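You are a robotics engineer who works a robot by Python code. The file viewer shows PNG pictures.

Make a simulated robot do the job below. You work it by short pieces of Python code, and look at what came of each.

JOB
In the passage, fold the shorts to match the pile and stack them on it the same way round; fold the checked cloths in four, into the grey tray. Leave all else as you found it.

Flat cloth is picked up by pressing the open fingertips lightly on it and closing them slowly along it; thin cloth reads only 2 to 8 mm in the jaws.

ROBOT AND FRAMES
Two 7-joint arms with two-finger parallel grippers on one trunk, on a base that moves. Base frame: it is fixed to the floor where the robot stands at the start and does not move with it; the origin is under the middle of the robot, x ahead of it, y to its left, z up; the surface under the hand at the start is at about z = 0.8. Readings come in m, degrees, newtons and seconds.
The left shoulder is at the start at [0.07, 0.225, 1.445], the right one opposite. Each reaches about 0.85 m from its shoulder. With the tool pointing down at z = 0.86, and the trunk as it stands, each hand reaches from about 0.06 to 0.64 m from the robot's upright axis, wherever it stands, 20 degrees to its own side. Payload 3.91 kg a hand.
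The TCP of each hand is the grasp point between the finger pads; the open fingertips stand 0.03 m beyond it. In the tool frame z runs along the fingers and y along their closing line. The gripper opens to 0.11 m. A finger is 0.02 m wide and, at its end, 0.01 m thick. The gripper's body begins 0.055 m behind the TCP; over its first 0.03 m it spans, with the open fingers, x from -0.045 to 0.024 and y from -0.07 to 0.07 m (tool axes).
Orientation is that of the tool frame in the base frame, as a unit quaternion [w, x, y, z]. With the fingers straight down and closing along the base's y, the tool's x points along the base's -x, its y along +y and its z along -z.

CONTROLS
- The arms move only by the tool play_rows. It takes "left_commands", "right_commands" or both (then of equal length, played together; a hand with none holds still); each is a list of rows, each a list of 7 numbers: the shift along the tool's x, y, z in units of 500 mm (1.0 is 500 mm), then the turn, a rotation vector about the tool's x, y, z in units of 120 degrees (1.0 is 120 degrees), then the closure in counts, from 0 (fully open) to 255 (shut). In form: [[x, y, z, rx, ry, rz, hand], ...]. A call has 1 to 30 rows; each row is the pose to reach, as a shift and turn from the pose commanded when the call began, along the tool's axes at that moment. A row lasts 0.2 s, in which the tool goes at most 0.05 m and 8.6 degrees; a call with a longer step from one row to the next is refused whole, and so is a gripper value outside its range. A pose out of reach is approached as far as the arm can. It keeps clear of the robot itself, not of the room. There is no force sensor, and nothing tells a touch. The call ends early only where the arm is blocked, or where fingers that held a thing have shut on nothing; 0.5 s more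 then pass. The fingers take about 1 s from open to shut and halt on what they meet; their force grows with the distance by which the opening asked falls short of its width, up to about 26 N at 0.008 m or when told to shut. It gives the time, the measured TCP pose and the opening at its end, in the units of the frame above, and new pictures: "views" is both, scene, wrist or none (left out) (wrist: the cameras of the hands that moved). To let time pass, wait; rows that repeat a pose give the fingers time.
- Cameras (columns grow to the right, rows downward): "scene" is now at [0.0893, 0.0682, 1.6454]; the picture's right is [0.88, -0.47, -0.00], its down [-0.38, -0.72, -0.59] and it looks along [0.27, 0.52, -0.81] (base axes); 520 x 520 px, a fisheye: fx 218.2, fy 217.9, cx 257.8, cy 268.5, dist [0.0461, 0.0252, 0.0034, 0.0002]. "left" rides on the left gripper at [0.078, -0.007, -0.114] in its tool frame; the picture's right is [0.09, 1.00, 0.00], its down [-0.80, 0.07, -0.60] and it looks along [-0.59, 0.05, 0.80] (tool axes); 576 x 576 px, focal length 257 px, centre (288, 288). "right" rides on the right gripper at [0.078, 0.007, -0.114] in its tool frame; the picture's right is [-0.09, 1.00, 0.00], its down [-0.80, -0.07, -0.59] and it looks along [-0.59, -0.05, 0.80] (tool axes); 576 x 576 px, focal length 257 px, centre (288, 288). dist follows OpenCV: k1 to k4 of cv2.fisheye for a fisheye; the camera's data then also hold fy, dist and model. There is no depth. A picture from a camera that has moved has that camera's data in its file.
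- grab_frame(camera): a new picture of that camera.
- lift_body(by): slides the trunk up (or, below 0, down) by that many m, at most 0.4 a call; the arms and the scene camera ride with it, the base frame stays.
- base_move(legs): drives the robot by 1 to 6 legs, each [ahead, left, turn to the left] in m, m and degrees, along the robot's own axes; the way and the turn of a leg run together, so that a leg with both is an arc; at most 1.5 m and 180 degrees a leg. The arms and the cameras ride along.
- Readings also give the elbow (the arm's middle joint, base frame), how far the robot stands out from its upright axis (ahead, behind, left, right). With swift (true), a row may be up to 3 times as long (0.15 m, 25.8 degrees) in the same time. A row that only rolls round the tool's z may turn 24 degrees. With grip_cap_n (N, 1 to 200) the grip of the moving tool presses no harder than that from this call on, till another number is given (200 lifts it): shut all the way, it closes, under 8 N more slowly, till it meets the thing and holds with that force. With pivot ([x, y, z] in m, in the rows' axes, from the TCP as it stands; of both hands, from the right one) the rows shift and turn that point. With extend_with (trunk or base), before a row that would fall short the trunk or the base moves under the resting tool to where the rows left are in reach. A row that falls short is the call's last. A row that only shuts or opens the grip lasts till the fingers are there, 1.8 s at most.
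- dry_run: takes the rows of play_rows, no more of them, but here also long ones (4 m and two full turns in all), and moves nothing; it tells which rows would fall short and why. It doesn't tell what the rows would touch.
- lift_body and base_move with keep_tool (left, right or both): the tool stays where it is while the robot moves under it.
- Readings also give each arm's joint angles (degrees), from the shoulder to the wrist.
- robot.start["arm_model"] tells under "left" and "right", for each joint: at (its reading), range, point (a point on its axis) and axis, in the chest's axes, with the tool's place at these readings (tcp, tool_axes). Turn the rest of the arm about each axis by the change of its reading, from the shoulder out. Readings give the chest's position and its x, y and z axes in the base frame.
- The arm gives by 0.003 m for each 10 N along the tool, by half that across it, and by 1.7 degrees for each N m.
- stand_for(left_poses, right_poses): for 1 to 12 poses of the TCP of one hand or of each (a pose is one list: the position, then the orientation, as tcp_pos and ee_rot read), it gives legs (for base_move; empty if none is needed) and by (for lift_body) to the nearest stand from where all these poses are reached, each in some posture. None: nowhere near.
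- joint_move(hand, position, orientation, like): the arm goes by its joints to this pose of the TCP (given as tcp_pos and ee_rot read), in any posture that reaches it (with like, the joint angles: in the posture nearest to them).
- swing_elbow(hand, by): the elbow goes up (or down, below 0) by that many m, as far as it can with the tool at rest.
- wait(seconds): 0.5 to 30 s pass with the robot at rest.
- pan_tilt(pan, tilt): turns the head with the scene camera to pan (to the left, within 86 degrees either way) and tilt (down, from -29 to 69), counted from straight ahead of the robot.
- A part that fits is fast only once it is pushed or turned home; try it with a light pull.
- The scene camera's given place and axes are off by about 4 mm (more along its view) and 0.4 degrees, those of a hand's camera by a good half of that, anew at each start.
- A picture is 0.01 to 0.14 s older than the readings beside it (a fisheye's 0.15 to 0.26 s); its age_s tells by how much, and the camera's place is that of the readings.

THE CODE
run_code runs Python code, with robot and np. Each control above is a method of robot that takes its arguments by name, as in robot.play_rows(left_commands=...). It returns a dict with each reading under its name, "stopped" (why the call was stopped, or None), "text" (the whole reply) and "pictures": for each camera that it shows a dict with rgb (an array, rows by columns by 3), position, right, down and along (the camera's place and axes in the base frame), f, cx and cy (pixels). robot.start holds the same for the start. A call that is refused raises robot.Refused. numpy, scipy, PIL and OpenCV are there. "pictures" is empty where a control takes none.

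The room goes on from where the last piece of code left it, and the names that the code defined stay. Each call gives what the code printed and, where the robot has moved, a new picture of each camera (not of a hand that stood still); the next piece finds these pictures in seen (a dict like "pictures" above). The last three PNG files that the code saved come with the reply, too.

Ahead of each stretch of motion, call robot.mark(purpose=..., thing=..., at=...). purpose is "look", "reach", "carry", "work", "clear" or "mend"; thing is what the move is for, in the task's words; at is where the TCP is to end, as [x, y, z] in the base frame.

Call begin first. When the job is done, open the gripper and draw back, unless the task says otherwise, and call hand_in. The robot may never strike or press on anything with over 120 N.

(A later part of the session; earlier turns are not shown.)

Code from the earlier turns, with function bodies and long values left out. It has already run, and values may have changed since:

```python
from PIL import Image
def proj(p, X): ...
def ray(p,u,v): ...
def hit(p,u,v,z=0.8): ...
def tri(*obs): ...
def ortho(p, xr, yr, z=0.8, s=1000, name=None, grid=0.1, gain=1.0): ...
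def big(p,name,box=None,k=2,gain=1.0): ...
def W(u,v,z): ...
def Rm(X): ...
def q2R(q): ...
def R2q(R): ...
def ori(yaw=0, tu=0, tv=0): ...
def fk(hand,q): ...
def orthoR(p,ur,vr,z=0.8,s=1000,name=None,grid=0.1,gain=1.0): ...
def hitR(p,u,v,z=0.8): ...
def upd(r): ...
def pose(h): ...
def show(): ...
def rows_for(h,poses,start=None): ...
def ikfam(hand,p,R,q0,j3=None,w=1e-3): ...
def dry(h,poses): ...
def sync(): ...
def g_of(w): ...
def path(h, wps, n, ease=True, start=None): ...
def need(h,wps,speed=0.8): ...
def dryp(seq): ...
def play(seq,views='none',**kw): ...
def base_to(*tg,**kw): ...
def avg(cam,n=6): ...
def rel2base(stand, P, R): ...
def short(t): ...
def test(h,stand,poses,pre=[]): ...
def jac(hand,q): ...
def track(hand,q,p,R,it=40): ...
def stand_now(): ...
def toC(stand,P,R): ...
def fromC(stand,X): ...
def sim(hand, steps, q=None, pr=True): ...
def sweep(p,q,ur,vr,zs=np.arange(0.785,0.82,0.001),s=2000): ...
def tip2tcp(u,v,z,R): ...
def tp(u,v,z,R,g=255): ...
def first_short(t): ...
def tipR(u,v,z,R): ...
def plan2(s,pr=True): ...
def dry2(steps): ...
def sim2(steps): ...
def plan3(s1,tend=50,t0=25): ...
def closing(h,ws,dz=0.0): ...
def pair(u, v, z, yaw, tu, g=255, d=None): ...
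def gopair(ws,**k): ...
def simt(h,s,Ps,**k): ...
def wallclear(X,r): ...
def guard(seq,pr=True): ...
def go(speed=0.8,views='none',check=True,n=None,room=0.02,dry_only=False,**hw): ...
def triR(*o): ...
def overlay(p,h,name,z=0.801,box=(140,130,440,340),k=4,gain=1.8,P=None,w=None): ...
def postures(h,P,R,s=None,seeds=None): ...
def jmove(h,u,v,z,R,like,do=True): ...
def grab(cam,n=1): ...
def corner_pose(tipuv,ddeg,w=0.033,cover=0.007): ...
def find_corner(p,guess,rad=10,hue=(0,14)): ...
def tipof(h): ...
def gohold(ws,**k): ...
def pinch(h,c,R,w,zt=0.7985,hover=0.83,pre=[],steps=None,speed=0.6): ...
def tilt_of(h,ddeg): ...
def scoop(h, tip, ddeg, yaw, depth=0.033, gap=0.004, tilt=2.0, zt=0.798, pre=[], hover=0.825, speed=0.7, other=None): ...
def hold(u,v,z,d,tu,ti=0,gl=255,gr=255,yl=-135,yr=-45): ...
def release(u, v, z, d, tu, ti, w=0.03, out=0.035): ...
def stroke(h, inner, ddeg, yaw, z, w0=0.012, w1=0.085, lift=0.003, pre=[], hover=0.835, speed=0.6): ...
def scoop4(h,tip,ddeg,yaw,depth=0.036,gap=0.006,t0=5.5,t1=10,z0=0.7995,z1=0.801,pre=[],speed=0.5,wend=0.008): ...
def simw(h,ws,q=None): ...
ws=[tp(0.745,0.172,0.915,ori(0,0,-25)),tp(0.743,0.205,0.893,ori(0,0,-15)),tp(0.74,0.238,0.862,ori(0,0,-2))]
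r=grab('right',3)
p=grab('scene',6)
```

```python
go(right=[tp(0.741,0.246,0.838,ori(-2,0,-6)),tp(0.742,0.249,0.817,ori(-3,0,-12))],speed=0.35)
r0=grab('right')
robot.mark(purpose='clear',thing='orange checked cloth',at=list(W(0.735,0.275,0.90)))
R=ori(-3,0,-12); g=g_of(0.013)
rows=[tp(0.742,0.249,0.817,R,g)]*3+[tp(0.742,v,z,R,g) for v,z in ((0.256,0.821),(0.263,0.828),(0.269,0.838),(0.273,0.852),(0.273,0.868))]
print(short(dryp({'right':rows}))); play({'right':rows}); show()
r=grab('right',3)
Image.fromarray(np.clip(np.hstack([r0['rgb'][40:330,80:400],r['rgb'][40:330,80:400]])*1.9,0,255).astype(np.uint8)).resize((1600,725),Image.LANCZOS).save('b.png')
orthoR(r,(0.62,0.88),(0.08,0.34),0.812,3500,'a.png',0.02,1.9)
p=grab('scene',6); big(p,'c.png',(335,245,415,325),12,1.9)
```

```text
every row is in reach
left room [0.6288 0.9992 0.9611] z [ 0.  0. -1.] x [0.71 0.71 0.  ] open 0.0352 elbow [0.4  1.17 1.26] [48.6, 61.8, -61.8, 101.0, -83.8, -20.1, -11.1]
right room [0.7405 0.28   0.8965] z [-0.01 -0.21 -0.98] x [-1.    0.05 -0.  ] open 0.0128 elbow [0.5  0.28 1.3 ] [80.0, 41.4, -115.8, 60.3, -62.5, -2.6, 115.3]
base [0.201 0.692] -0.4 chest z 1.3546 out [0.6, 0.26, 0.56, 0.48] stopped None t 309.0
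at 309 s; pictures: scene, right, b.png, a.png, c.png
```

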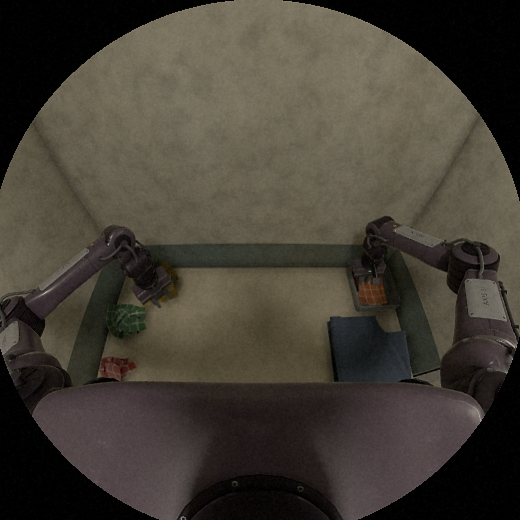

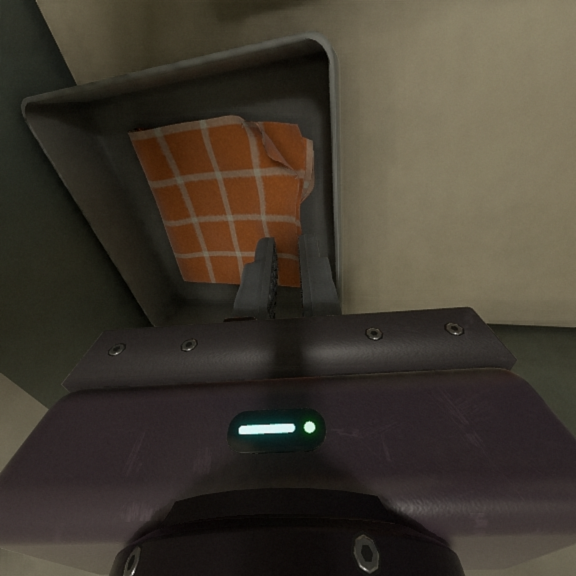

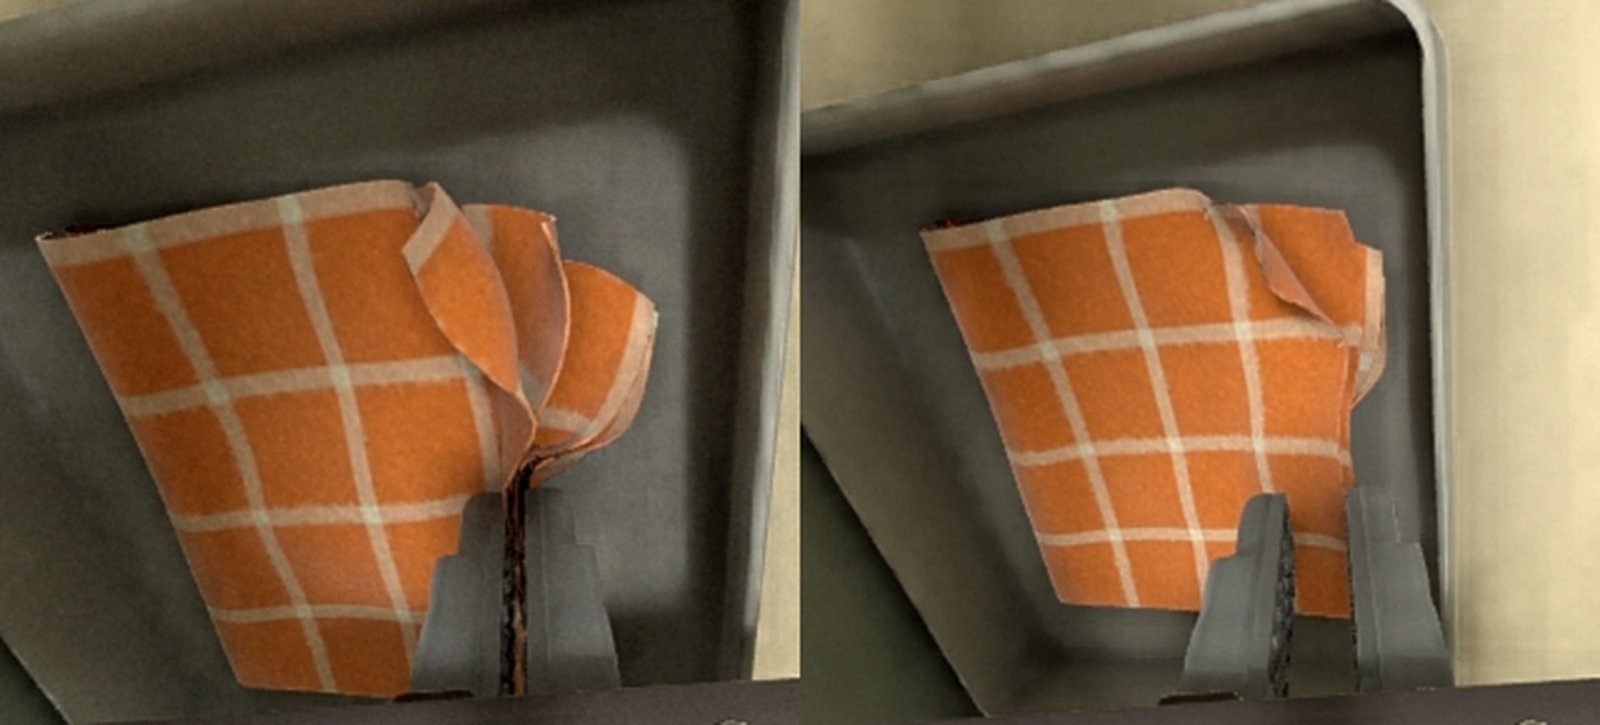

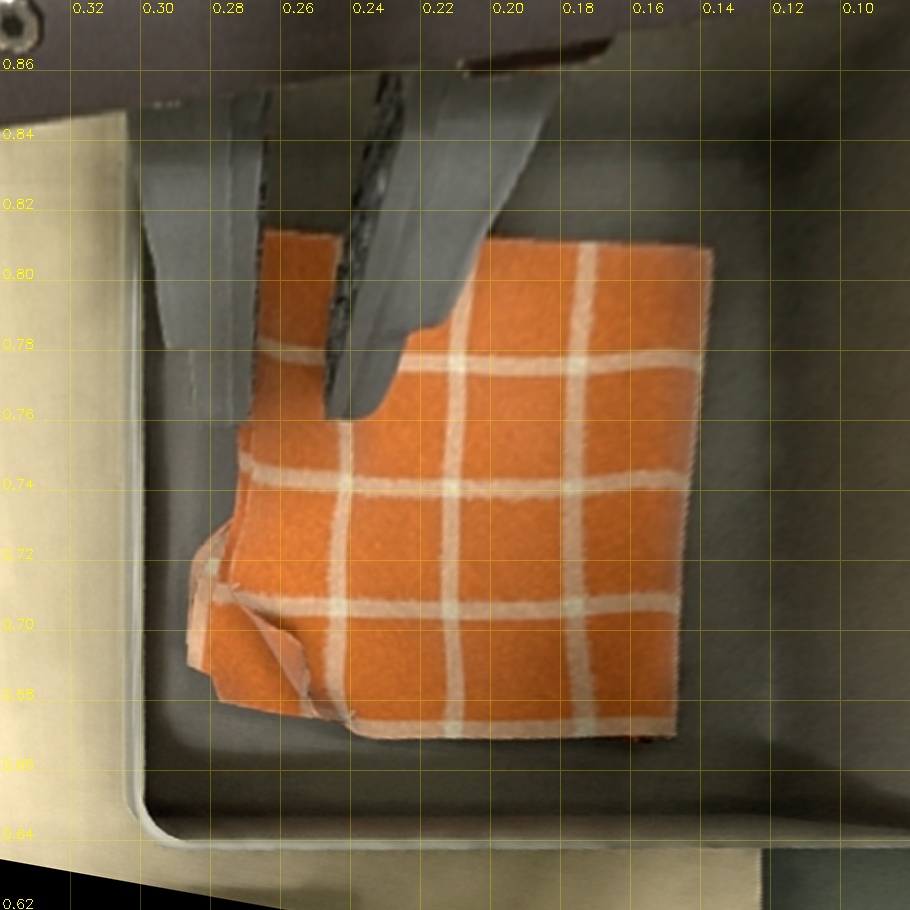

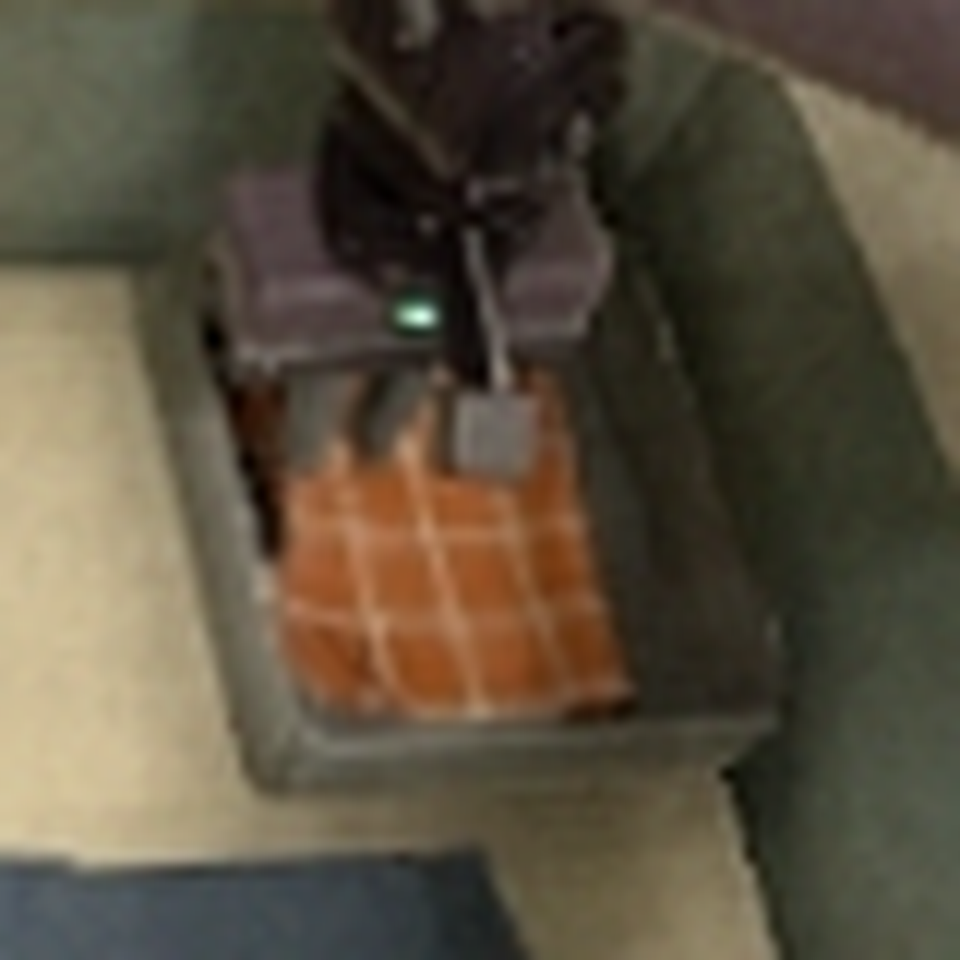

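```python
l=grab('left',5); orthoR(l,(0.36,0.82),(0.96,1.3),0.802,2600,'a.png',0.02,1.4)
p=grab('scene',8); big(p,'b.png',(90,250,200,390),8,1.6)
```

```text
at 309 s; pictures: a.png, b.png
```

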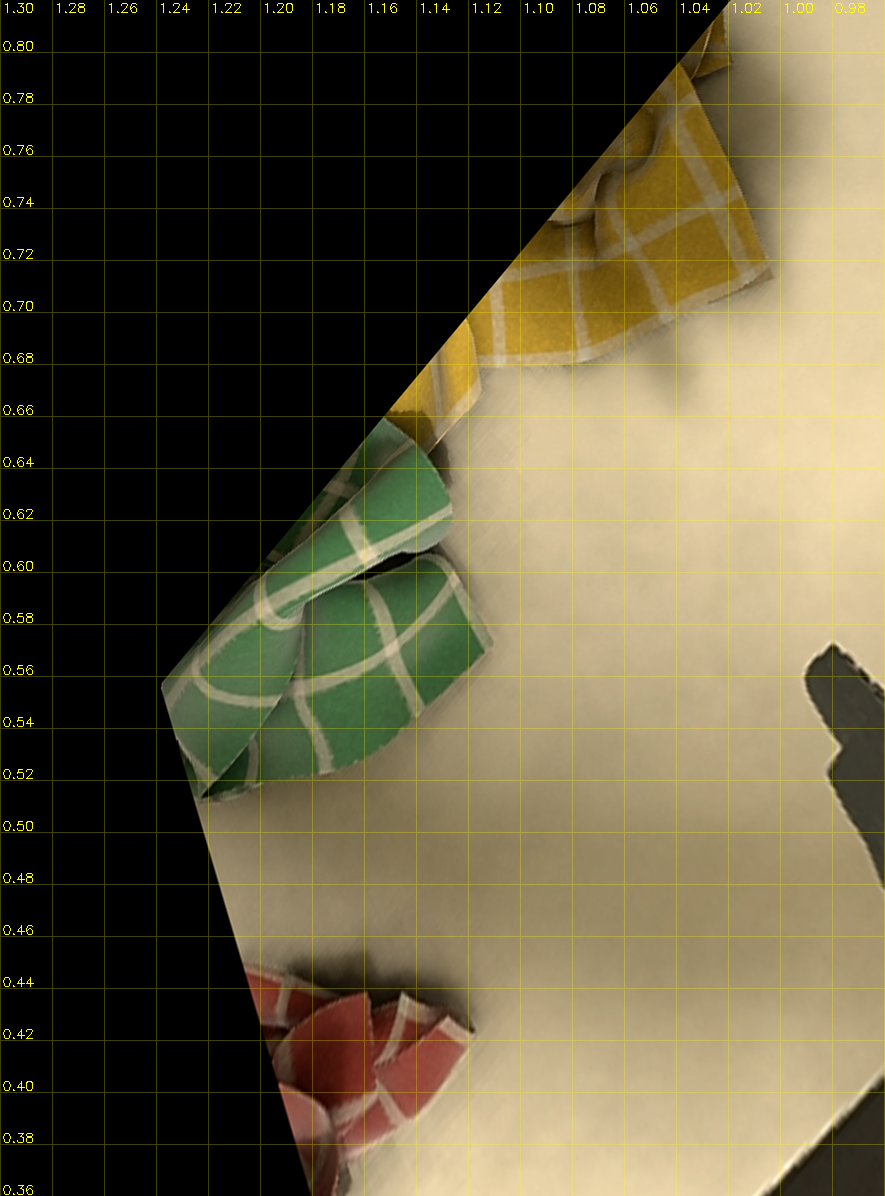

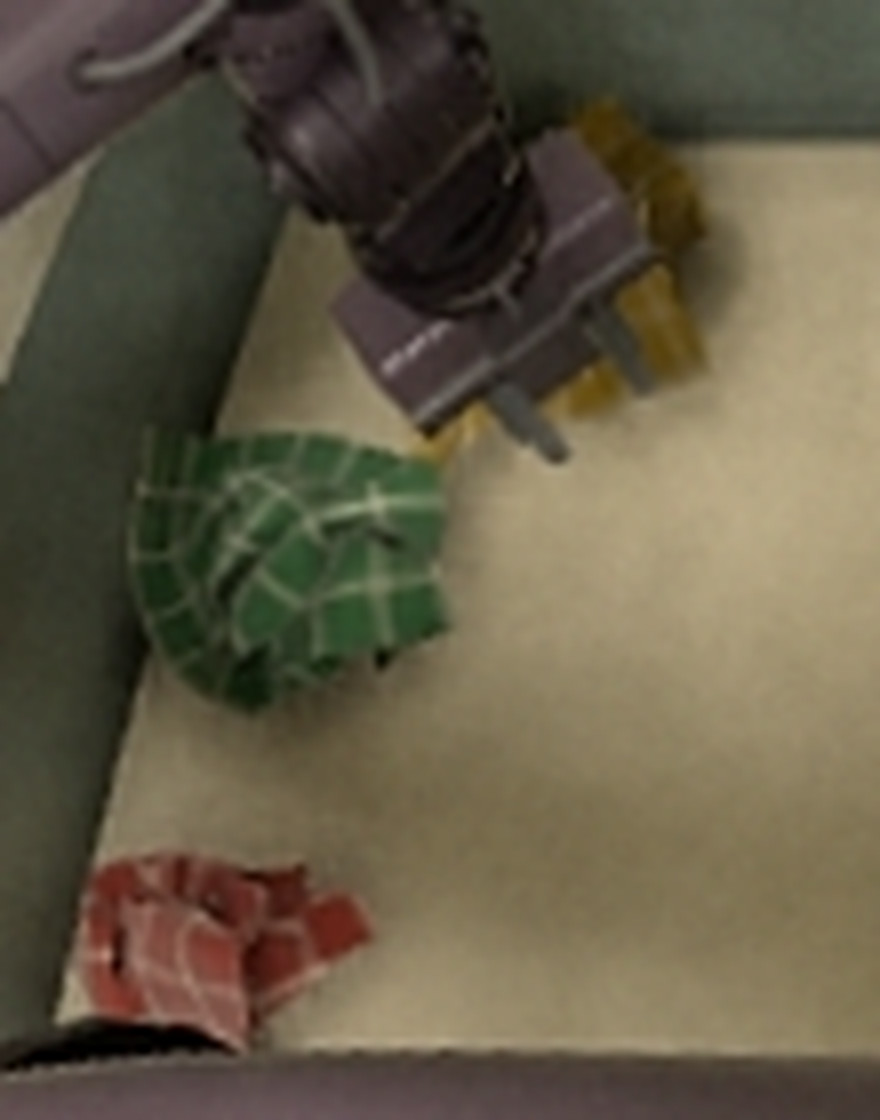

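```python
print(triR((l,165,141.5),(p,146.2,328.5))); print(triR((l,125,104),(p,137.2,323.4))); print(triR((l,122,136),(p,138,330.5))); print(triR((l,168,105),(p,144.8,321.5)))
big(l,'a.png',(0,0,220,170),6,1.5)
for yaw in (-187,-7):
    print(yaw); simt('left',stand_now(),[(0.58,1.10,0.87,ori(yaw if yaw<-100 else -70)),(0.574,1.12,0.80,ori(yaw,0,2))])
```

```text
(array([0.5723, 1.1113, 0.8063]), [[-2.1, -0.7], [0.4, -0.1]])
(array([0.5808, 1.1402, 0.8323]), [[-2.0, -0.8], [0.3, -0.0]])
(array([0.5555, 1.1333, 0.8252]), [[-2.6, -1.0], [0.5, -0.1]])
(array([0.599 , 1.1237, 0.8092]), [[-0.8, -0.3], [0.2, -0.0]])
-187
  left [0.58 1.1  0.9 ] q [ 41  75 -69  97 -65 -14 -81] err 0.000 elbow [0.34 1.2  1.29] wrist [0.59 1.12 1.17]
  left [0.574 1.119 0.83 ] q [ 36  70 -72  86 -55 -16 -88] err 0.000 elbow [0.35 1.19 1.26] wrist [0.58 1.13 1.1 ]
-7
  left [0.58 1.1  0.9 ] q [ 33  74 -60  96 -66 -15  35] err 0.000 elbow [0.34 1.2  1.28] wrist [0.59 1.12 1.17]
  left [0.574 1.119 0.83 ] q [ 25  68 -57  85 -58 -19  89] err 0.000 elbow [0.34 1.18 1.24] wrist [0.58 1.13 1.09]
at 309 s; pictures: a.png
```

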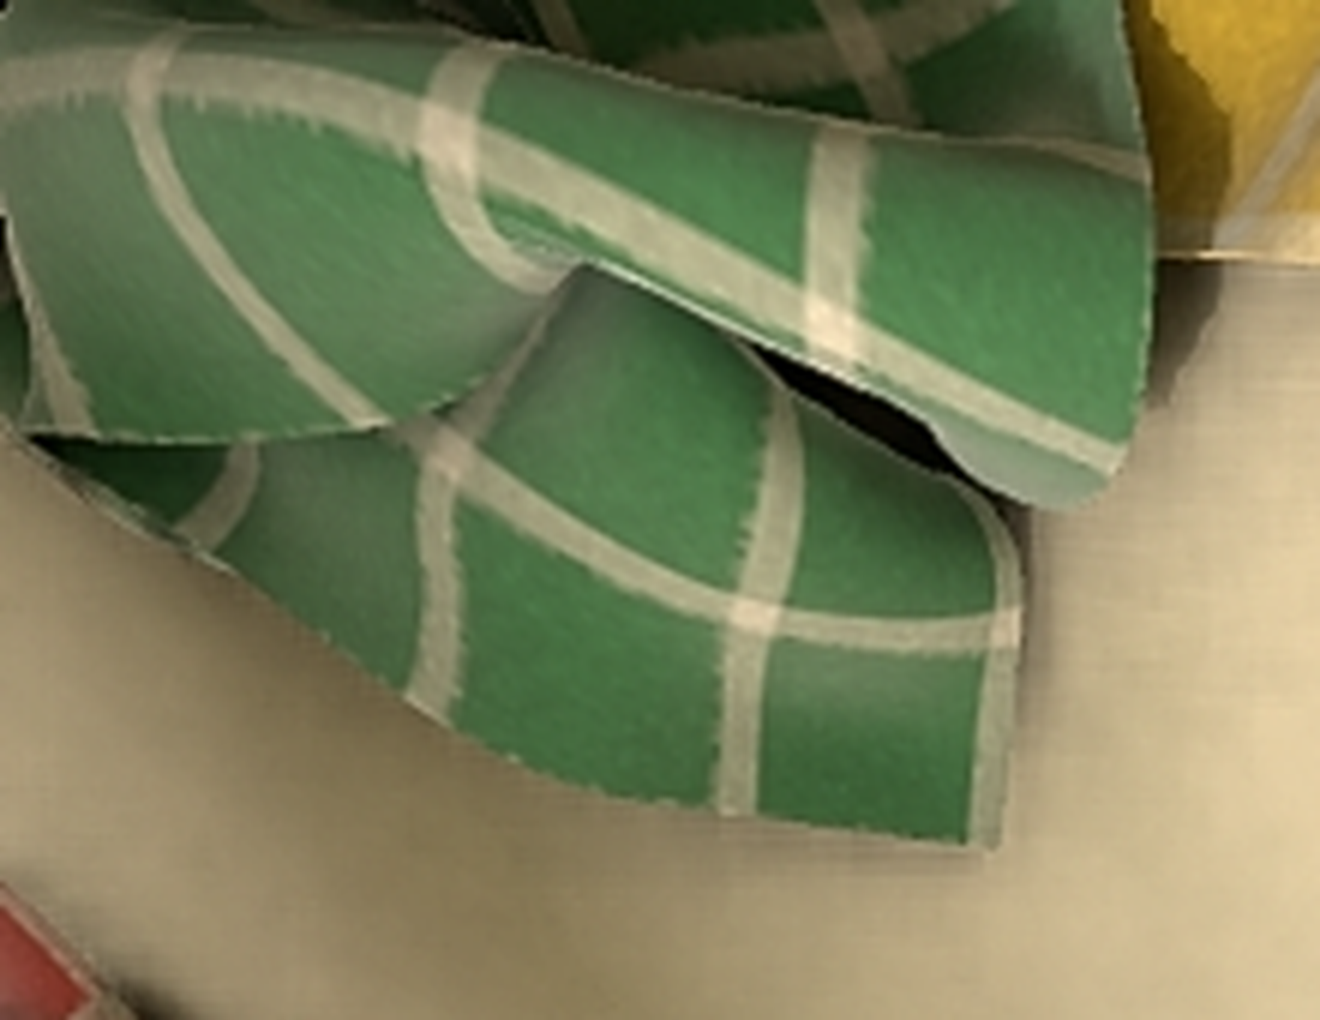

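```python
robot.mark(purpose='reach',thing='green checked cloth',at=list(W(0.575,1.117,0.83)))
L=[tp(0.595,1.07,0.90,ori(-70),g_of(0.036)),tp(0.574,1.115,0.858,ori(-10,0.3,2),g_of(0.036))]
Rr=[tp(0.73,0.30,0.92,ori(10,0,-8),g_of(0.02)),tp(0.64,0.48,0.95,ori(90,0,0),g_of(0.037))]
go(left=L,right=Rr,dry_only=True)
go(left=L,right=Rr,speed=0.8); show()
l2=grab('left',4); big(l2,'a.png',(130,90,450,330),4,1.6)
p=grab('scene',4); big(p,'b.png',(335,245,415,325),10,1.8)
```

```text
left least wall room 0.042 elbow row 22 end q [ 30  75 -58  95 -64 -17  93]
   right least wall room 0.070 wrist row 0 end q [  96   44 -119  105  -65   -2   59]
every row is in reach
left room [0.5733 1.1141 0.8875] z [ 0.    0.04 -1.  ] x [-0.98  0.18  0.  ] open 0.0352 elbow [0.33 1.2  1.29] [37.3, 75.8, -67.5, 96.3, -62.1, -16.4, 94.6]
right room [0.6389 0.4807 0.9787] z [-0.  0. -1.] x [ 0. -1. -0.] open 0.0357 elbow [0.49 0.26 1.37] [95.4, 44.9, -118.8, 105.6, -64.8, -2.9, 58.6]
base [0.201 0.692] -0.4 chest z 1.355 out [0.5, 0.26, 0.58, 0.5] stopped None t 314.7
at 315 s; pictures: scene, right, left, a.png, b.png
```

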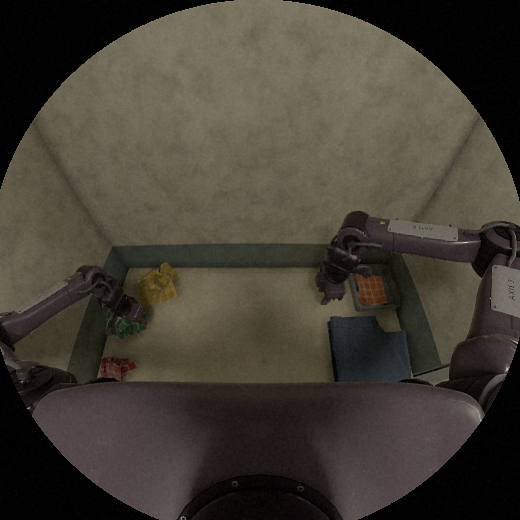

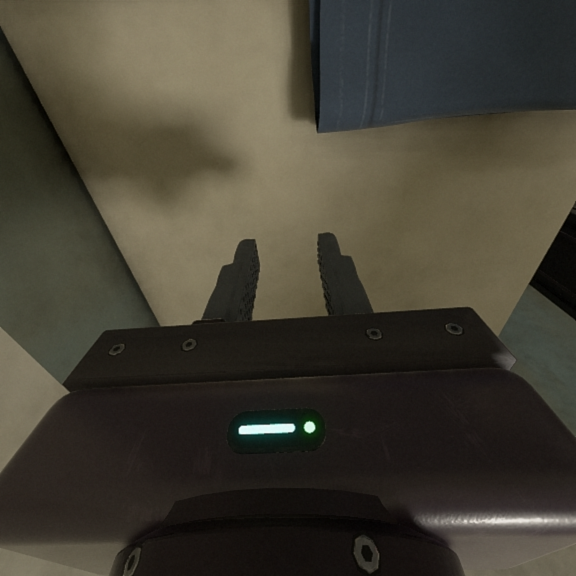

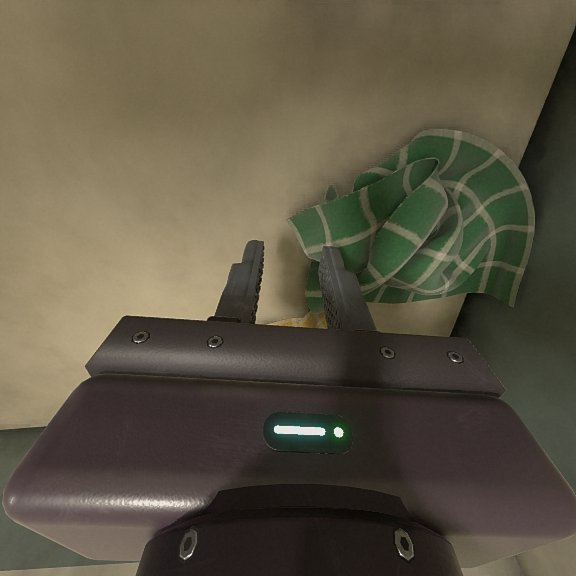

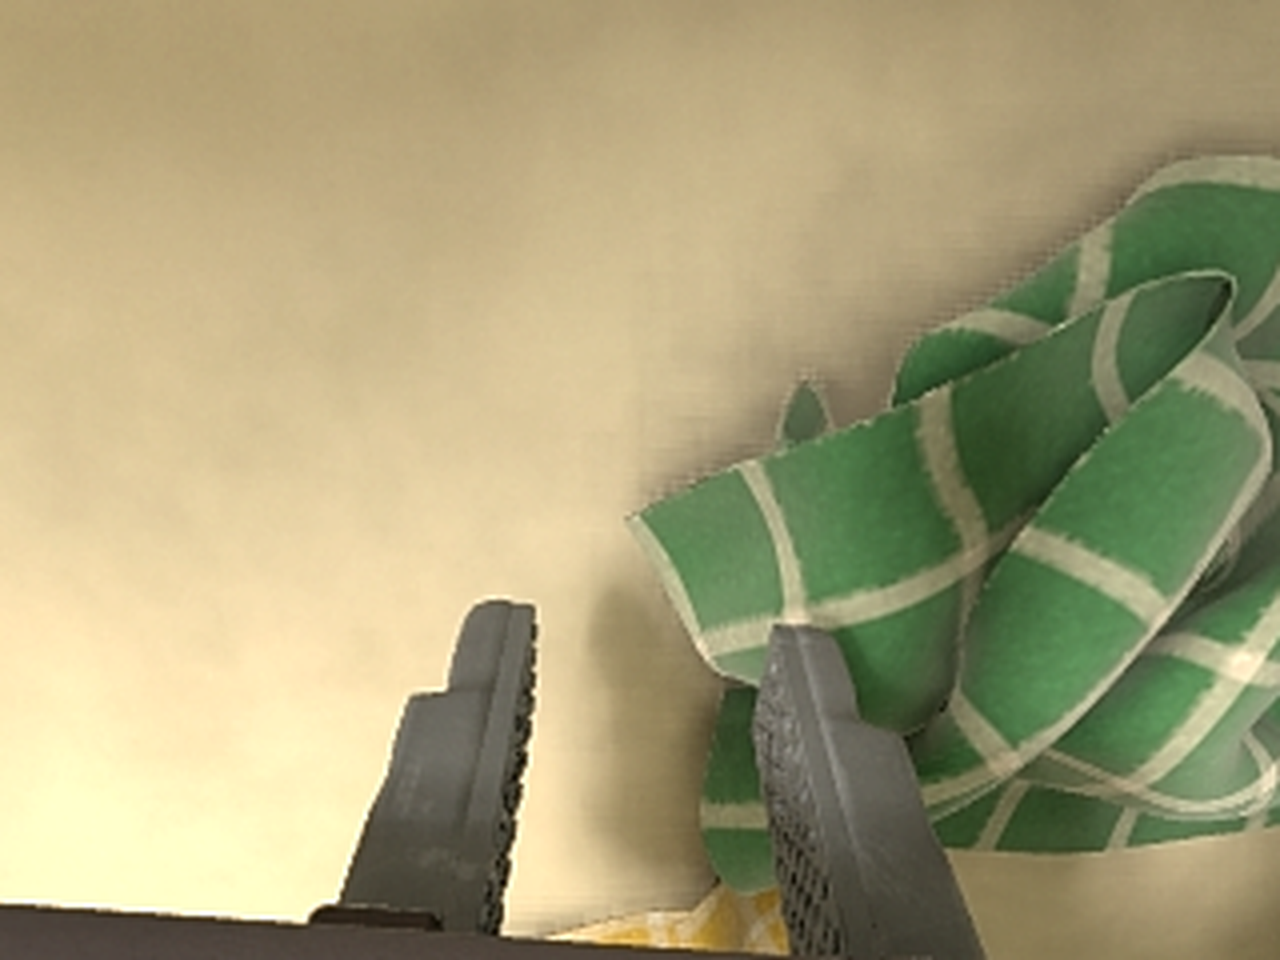

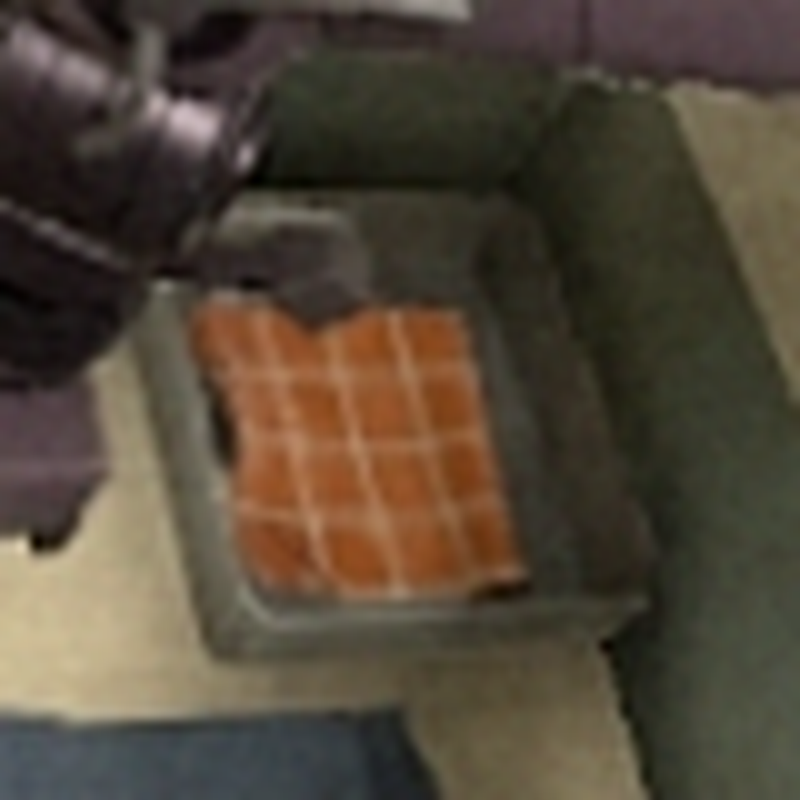

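```python
f=lambda x,y:(l2,130+x/4,90+y/4)
g_=lambda x,y:(l,x/6,y/6)
print('tip',triR(f(627,517),g_(995,848))); print('cross',triR(f(795,615),g_(757,615))); print('edge1',triR(f(748,465),g_(738,812))); print('edge2',triR(f(703,643),g_(1015,625))); print('e3',triR(f(933,392),g_(428,715)))
print('low tip',hitR(l2,331,184.5,0.802), hitR(l2,324,200,0.803))
```

```text
tip (array([0.5723, 1.1127, 0.8006]), [[-2.8, -0.5], [-1.9, -2.6]])
cross (array([0.5824, 1.1419, 0.8303]), [[-3.1, -0.6], [-2.8, -3.1]])
edge1 (array([0.5566, 1.1346, 0.8225]), [[-3.6, -0.6], [-2.8, -3.0]])
edge2 (array([0.5997, 1.1262, 0.8053]), [[-2.7, -0.5], [-2.2, -3.0]])
e3 (array([0.543 , 1.1615, 0.8376]), [[-4.4, -0.7], [-4.0, -3.4]])
low tip [0.54923398 1.1502824  0.802     ] [0.55980709 1.144816   0.803     ]
at 315 s; pictures: none, as the robot has not moved
```

```python
scoop('left',(0.5725,1.112),78,-12,depth=0.022,gap=0.018,tilt=2,zt=0.798,hover=0.84,speed=0.5)
```

```text
touch [0.5727 1.1143 0.8012] tilt 2.2 open 0.0403
opening 0.0018 [0.577  1.1306 0.8018]
at 318 s; pictures: scene, left, a.png
```

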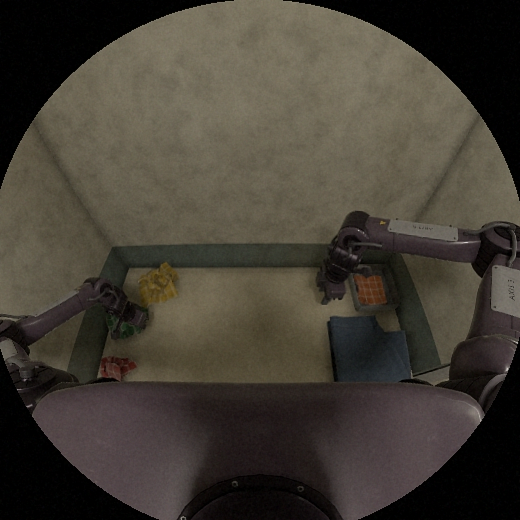

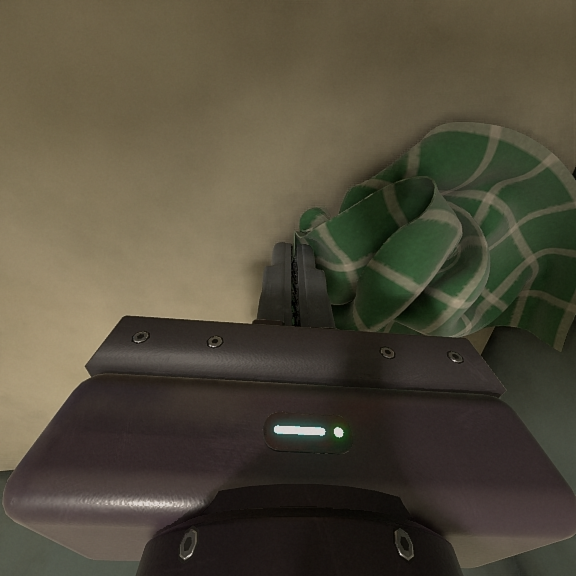

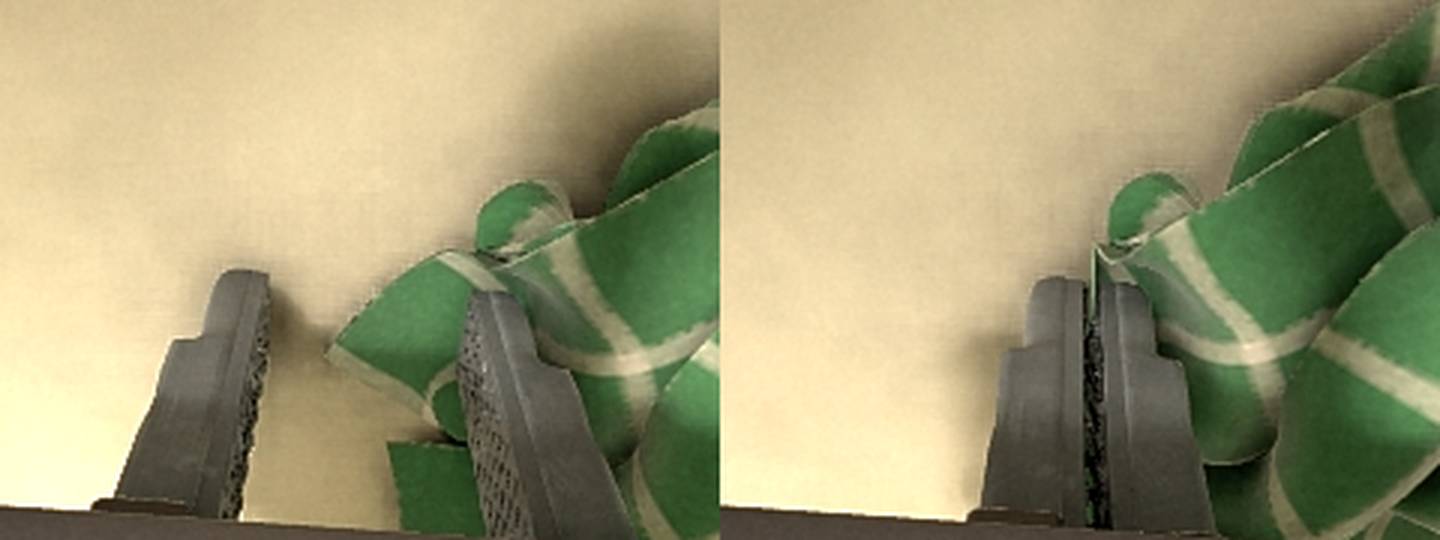

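```python
robot.mark(purpose='carry',thing='green checked cloth',at=list(W(0.70,0.70,1.22)))
L=[tp(0.585,1.12,0.92,ori(-25,5,0)),tp(0.63,1.06,1.08,ori(-65,20,-5)),tp(0.69,0.90,1.19,ori(-105,35,-15)),tp(0.73,0.68,1.19,ori(-135,35,-30))]
L2=[tp(0.70,0.70,1.13,ori(-135,30,-28)),tp(0.63,0.76,1.04,ori(-135,20,-20)),tp(0.55,0.83,0.93,ori(-135,10,-10)),tp(0.48,0.89,0.835,ori(-135,5,-5))]
simw('left',L+L2); go(left=L+L2,dry_only=True,n=30)
```

```text
left [0.582 1.12  0.95 ] q [ 40  84 -64 104 -63 -11  81] err 0.000 elbow [0.31 1.21 1.33] wrist [0.56 1.13 1.22]
  left [0.62  1.063 1.108] q [ 51  95 -53 123 -68  -4  55] err 0.000 elbow [0.27 1.21 1.37] wrist [0.53 1.09 1.36]
  left [0.673 0.907 1.214] q [ 64  72 -44 131 -79 -12  38] err 0.000 elbow [0.38 1.19 1.32] wrist [0.53 0.98 1.43]
  left [0.714 0.694 1.211] q [ 70  36 -57 116 -74 -29  19] err 0.000 elbow [0.51 1.08 1.28] wrist [0.6  0.83 1.4 ]
  left [0.686 0.713 1.153] q [ 64  41 -59 120 -71 -29  17] err 0.000 elbow [0.49 1.1  1.26] wrist [0.59 0.85 1.36]
  left [0.62  0.77  1.066] q [ 56  50 -64 126 -74 -28  17] err 0.000 elbow [0.45 1.13 1.25] wrist [0.56 0.87 1.3 ]
  left [0.545 0.835 0.959] q [ 45  57 -72 126 -70 -34  10] err 0.000 elbow [0.4  1.16 1.24] wrist [0.54 0.9  1.21]
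  left [0.477 0.893 0.865] q [ 33  65 -81 121 -51 -39  -8] err 0.000 elbow [0.36 1.18 1.24] wrist [0.48 0.95 1.11]
   left least wall room 0.026 elbow row 7 end q [ 33  65 -81 121 -51 -39  -8]
every row is in reach
at 318 s; pictures: scene
```

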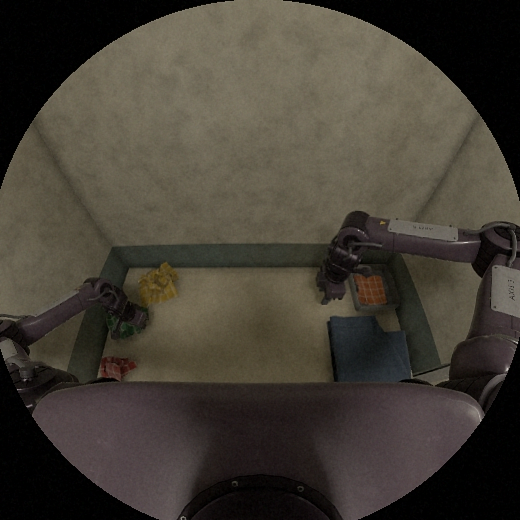

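```python
L=[tp(0.585,1.10,0.89,ori(-22,3,0)),tp(0.62,0.99,1.04,ori(-60,12,-3)),tp(0.68,0.85,1.18,ori(-105,28,-15)),tp(0.73,0.68,1.195,ori(-135,35,-30))]
go(left=L,dry_only=True)
go(left=L,speed=0.7,room=0.03); show()
p=grab('scene',4); big(p,'a.png',(170,180,350,360),5.5,1.6)
l=grab('left',2); r=grab('right',2)
Image.fromarray(np.clip(np.hstack([l['rgb'],r['rgb']]).astype(float)*1.4,0,255).astype(np.uint8)).save('b.png')
```

```text
left least wall room 0.034 elbow row 6 end q [ 81  40 -69 117 -67 -24  23]
every row is in reach
left room [0.7126 0.6941 1.2141] z [ 0.55 -0.47 -0.7 ] x [0.69 0.72 0.05] open 0.0018 elbow [0.51 1.1  1.36] [91.6, 41.9, -81.2, 118.9, -59.7, -20.9, 26.9]
right room [0.6393 0.4797 0.9788] z [-0.  0. -1.] x [ 0. -1. -0.] open 0.0357 elbow [0.49 0.26 1.37] [96.1, 44.8, -119.4, 105.8, -64.5, -2.6, 58.9]
base [0.201 0.692] -0.4 chest z 1.3544 out [0.54, 0.26, 0.48, 0.5] stopped None t 325.0
at 327 s; pictures: scene, left, a.png, b.png
```

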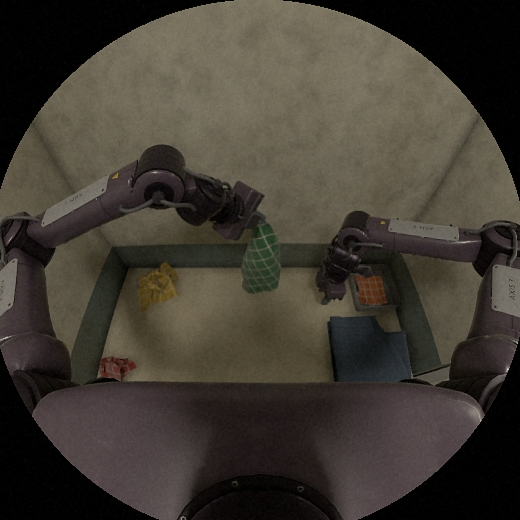

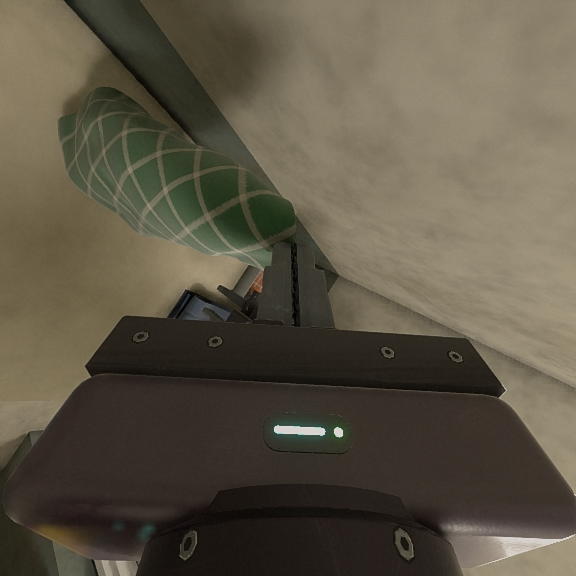

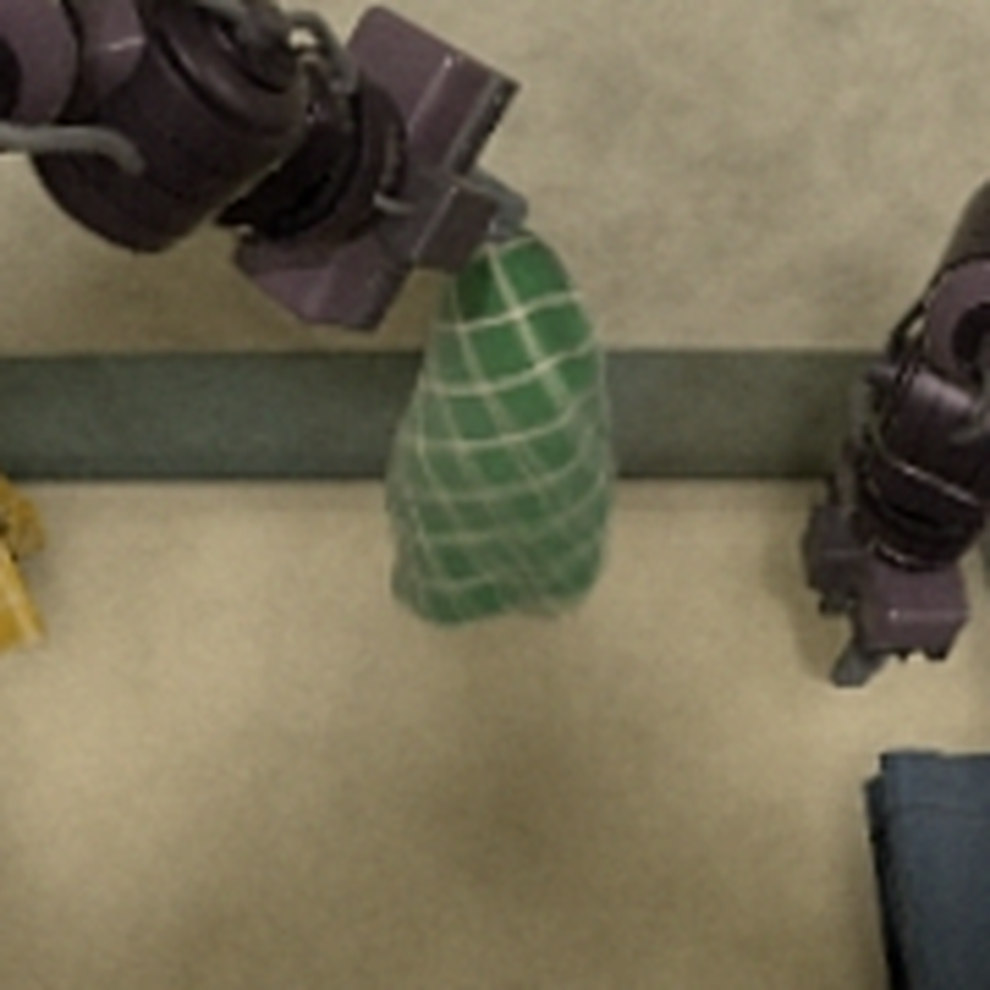

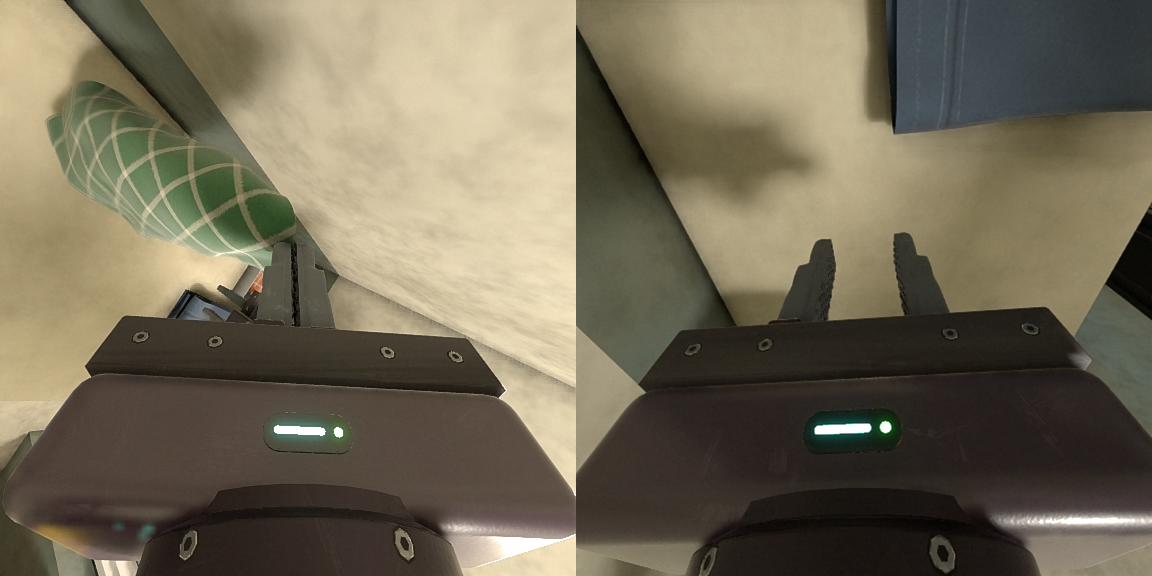

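```python
p=grab('scene',8); big(p,'a.png',(225,205,305,305),10,1.7)
l=grab('left',3); big(l,'b.png',(30,60,330,290),4,1.6)
for P in [(0.73,0.68,0.83),(0.73,0.68,0.95),(0.76,0.63,0.95),(0.68,0.68,0.95)]: print(P,np.round(proj(p,W(*P)),1),np.round(proj(l,W(*P)),1))
```

```text
(0.73, 0.68, 0.83) [259.7 290.4] [105.2 165.7]
(0.73, 0.68, 0.95) [260.  272.9] [138.6 181.6]
(0.76, 0.63, 0.95) [274.5 265.5] [186.8 189.2]
(0.68, 0.68, 0.95) [260.1 285.9] [113.7 217.4]
at 329 s; pictures: a.png, b.png
```

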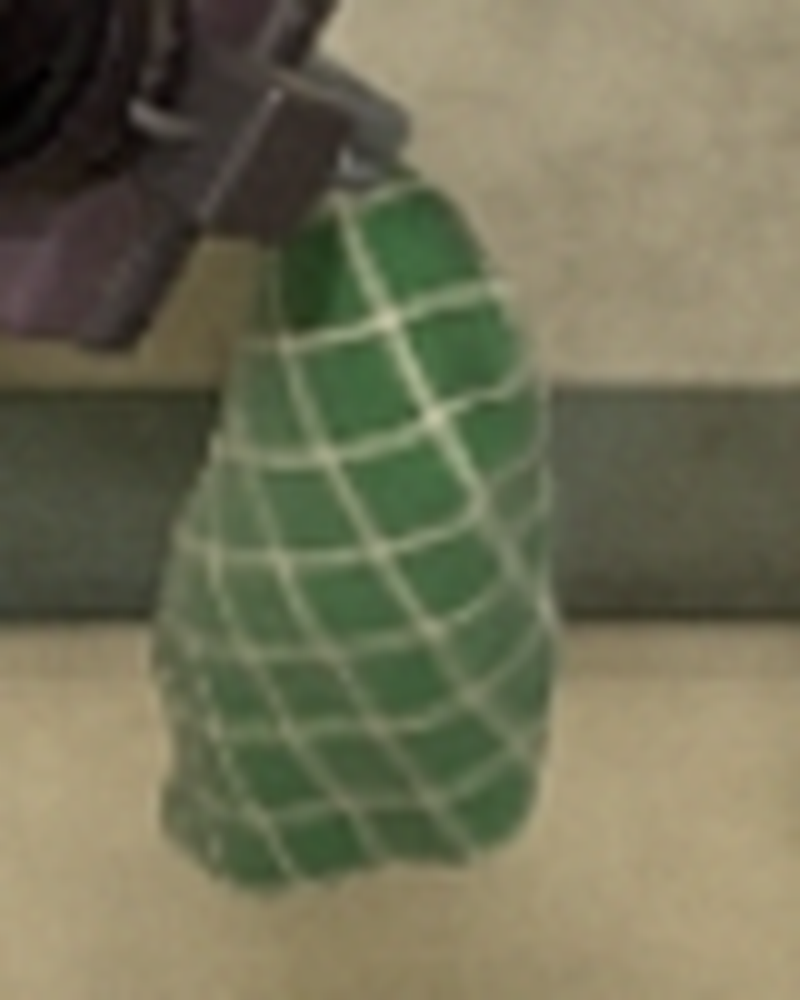

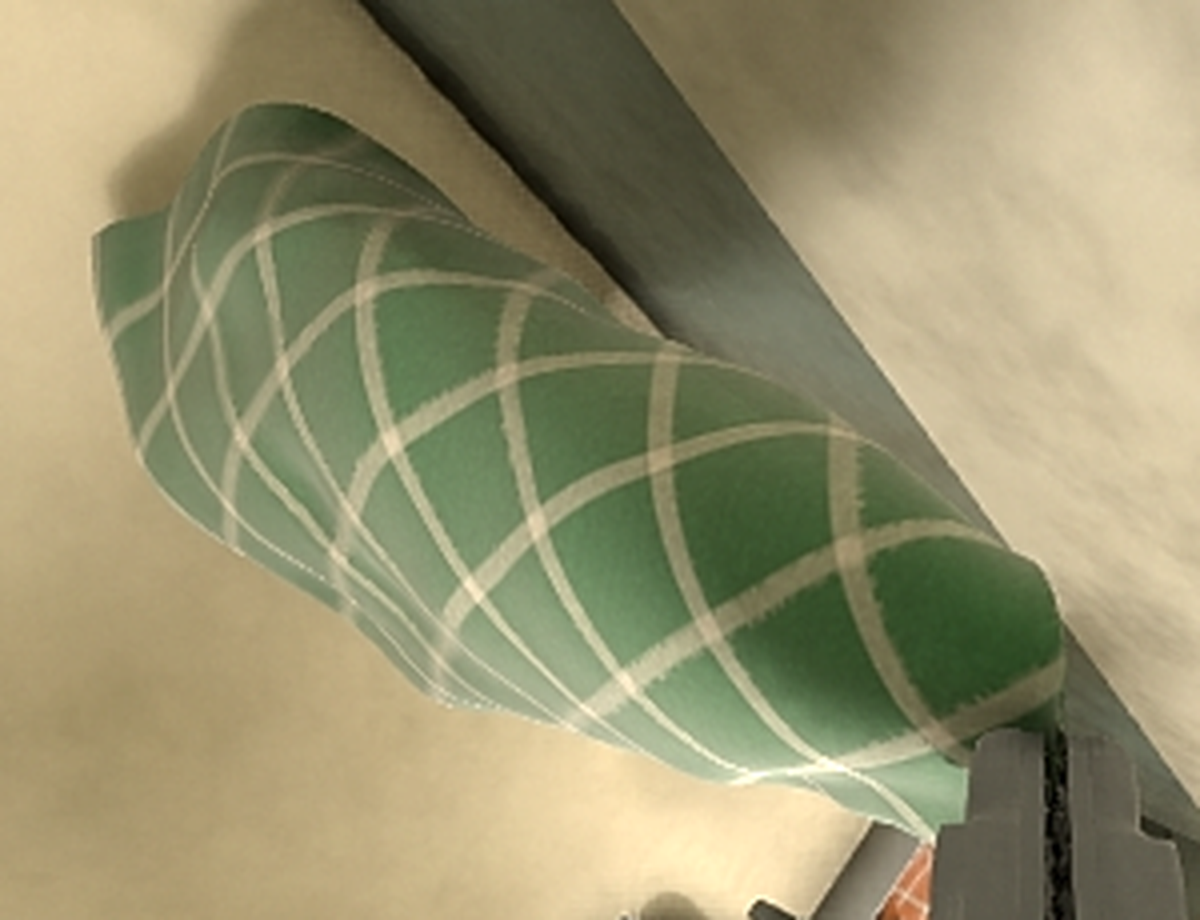

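```python
robot.mark(purpose='reach',thing='green checked cloth',at=list(W(0.66,0.62,0.98)))
L=[tp(0.725,0.70,1.195,ori(-185,25,-20)),tp(0.715,0.72,1.195,ori(-235,18,-12))]
Rr=[tp(0.65,0.56,1.0,ori(90,0,40),g_of(0.04))]
simw('left',L); simw('right',Rr); go(left=L,right=Rr,dry_only=True)
go(left=L,right=Rr,speed=0.6); show()
p=grab('scene',3); p=grab('scene',6); big(p,'a.png',(205,195,325,315),8.5,1.7)
r=grab('right',2); big(r,'b.png',(60,0,520,340),2.8,1.6)
```

```text
left [0.713 0.71  1.22 ] q [103  35 -87 110 -71  -6 -19] err 0.000 elbow [0.52 1.07 1.41] wrist [0.61 0.8  1.45]
  left [0.706 0.726 1.223] q [111  31 -93 105 -76   5 -68] err 0.000 elbow [0.52 1.05 1.45] wrist [0.62 0.78 1.47]
  right [0.65  0.541 1.023] q [  89   60 -111  105  -40   22   48] err 0.000 elbow [0.43 0.21 1.34] wrist [0.63 0.39 1.24]
   left least wall room 0.101 hand row 18 end q [111  31 -93 105 -76   5 -68]
   right least wall room 0.043 elbow row 18 end q [  89   60 -111  105  -40   22   48]
every row is in reach
left room [0.7043 0.7253 1.222 ] z [ 0.3  -0.2  -0.93] x [ 0.52 -0.78  0.34] open 0.0018 elbow [0.51 1.05 1.48] [117.7, 30.1, -101.1, 107.0, -70.1, 8.4, -64.8]
right room [0.6495 0.5414 1.0221] z [-0.    0.64 -0.77] x [-0.   -0.77 -0.64] open 0.0388 elbow [0.43 0.21 1.34] [88.7, 60.7, -111.7, 106.3, -39.7, 21.4, 47.7]
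base [0.201 0.692] -0.4 chest z 1.3542 out [0.54, 0.26, 0.42, 0.55] stopped None t 335.3
at 336 s; pictures: scene, right, left, a.png, b.png
```

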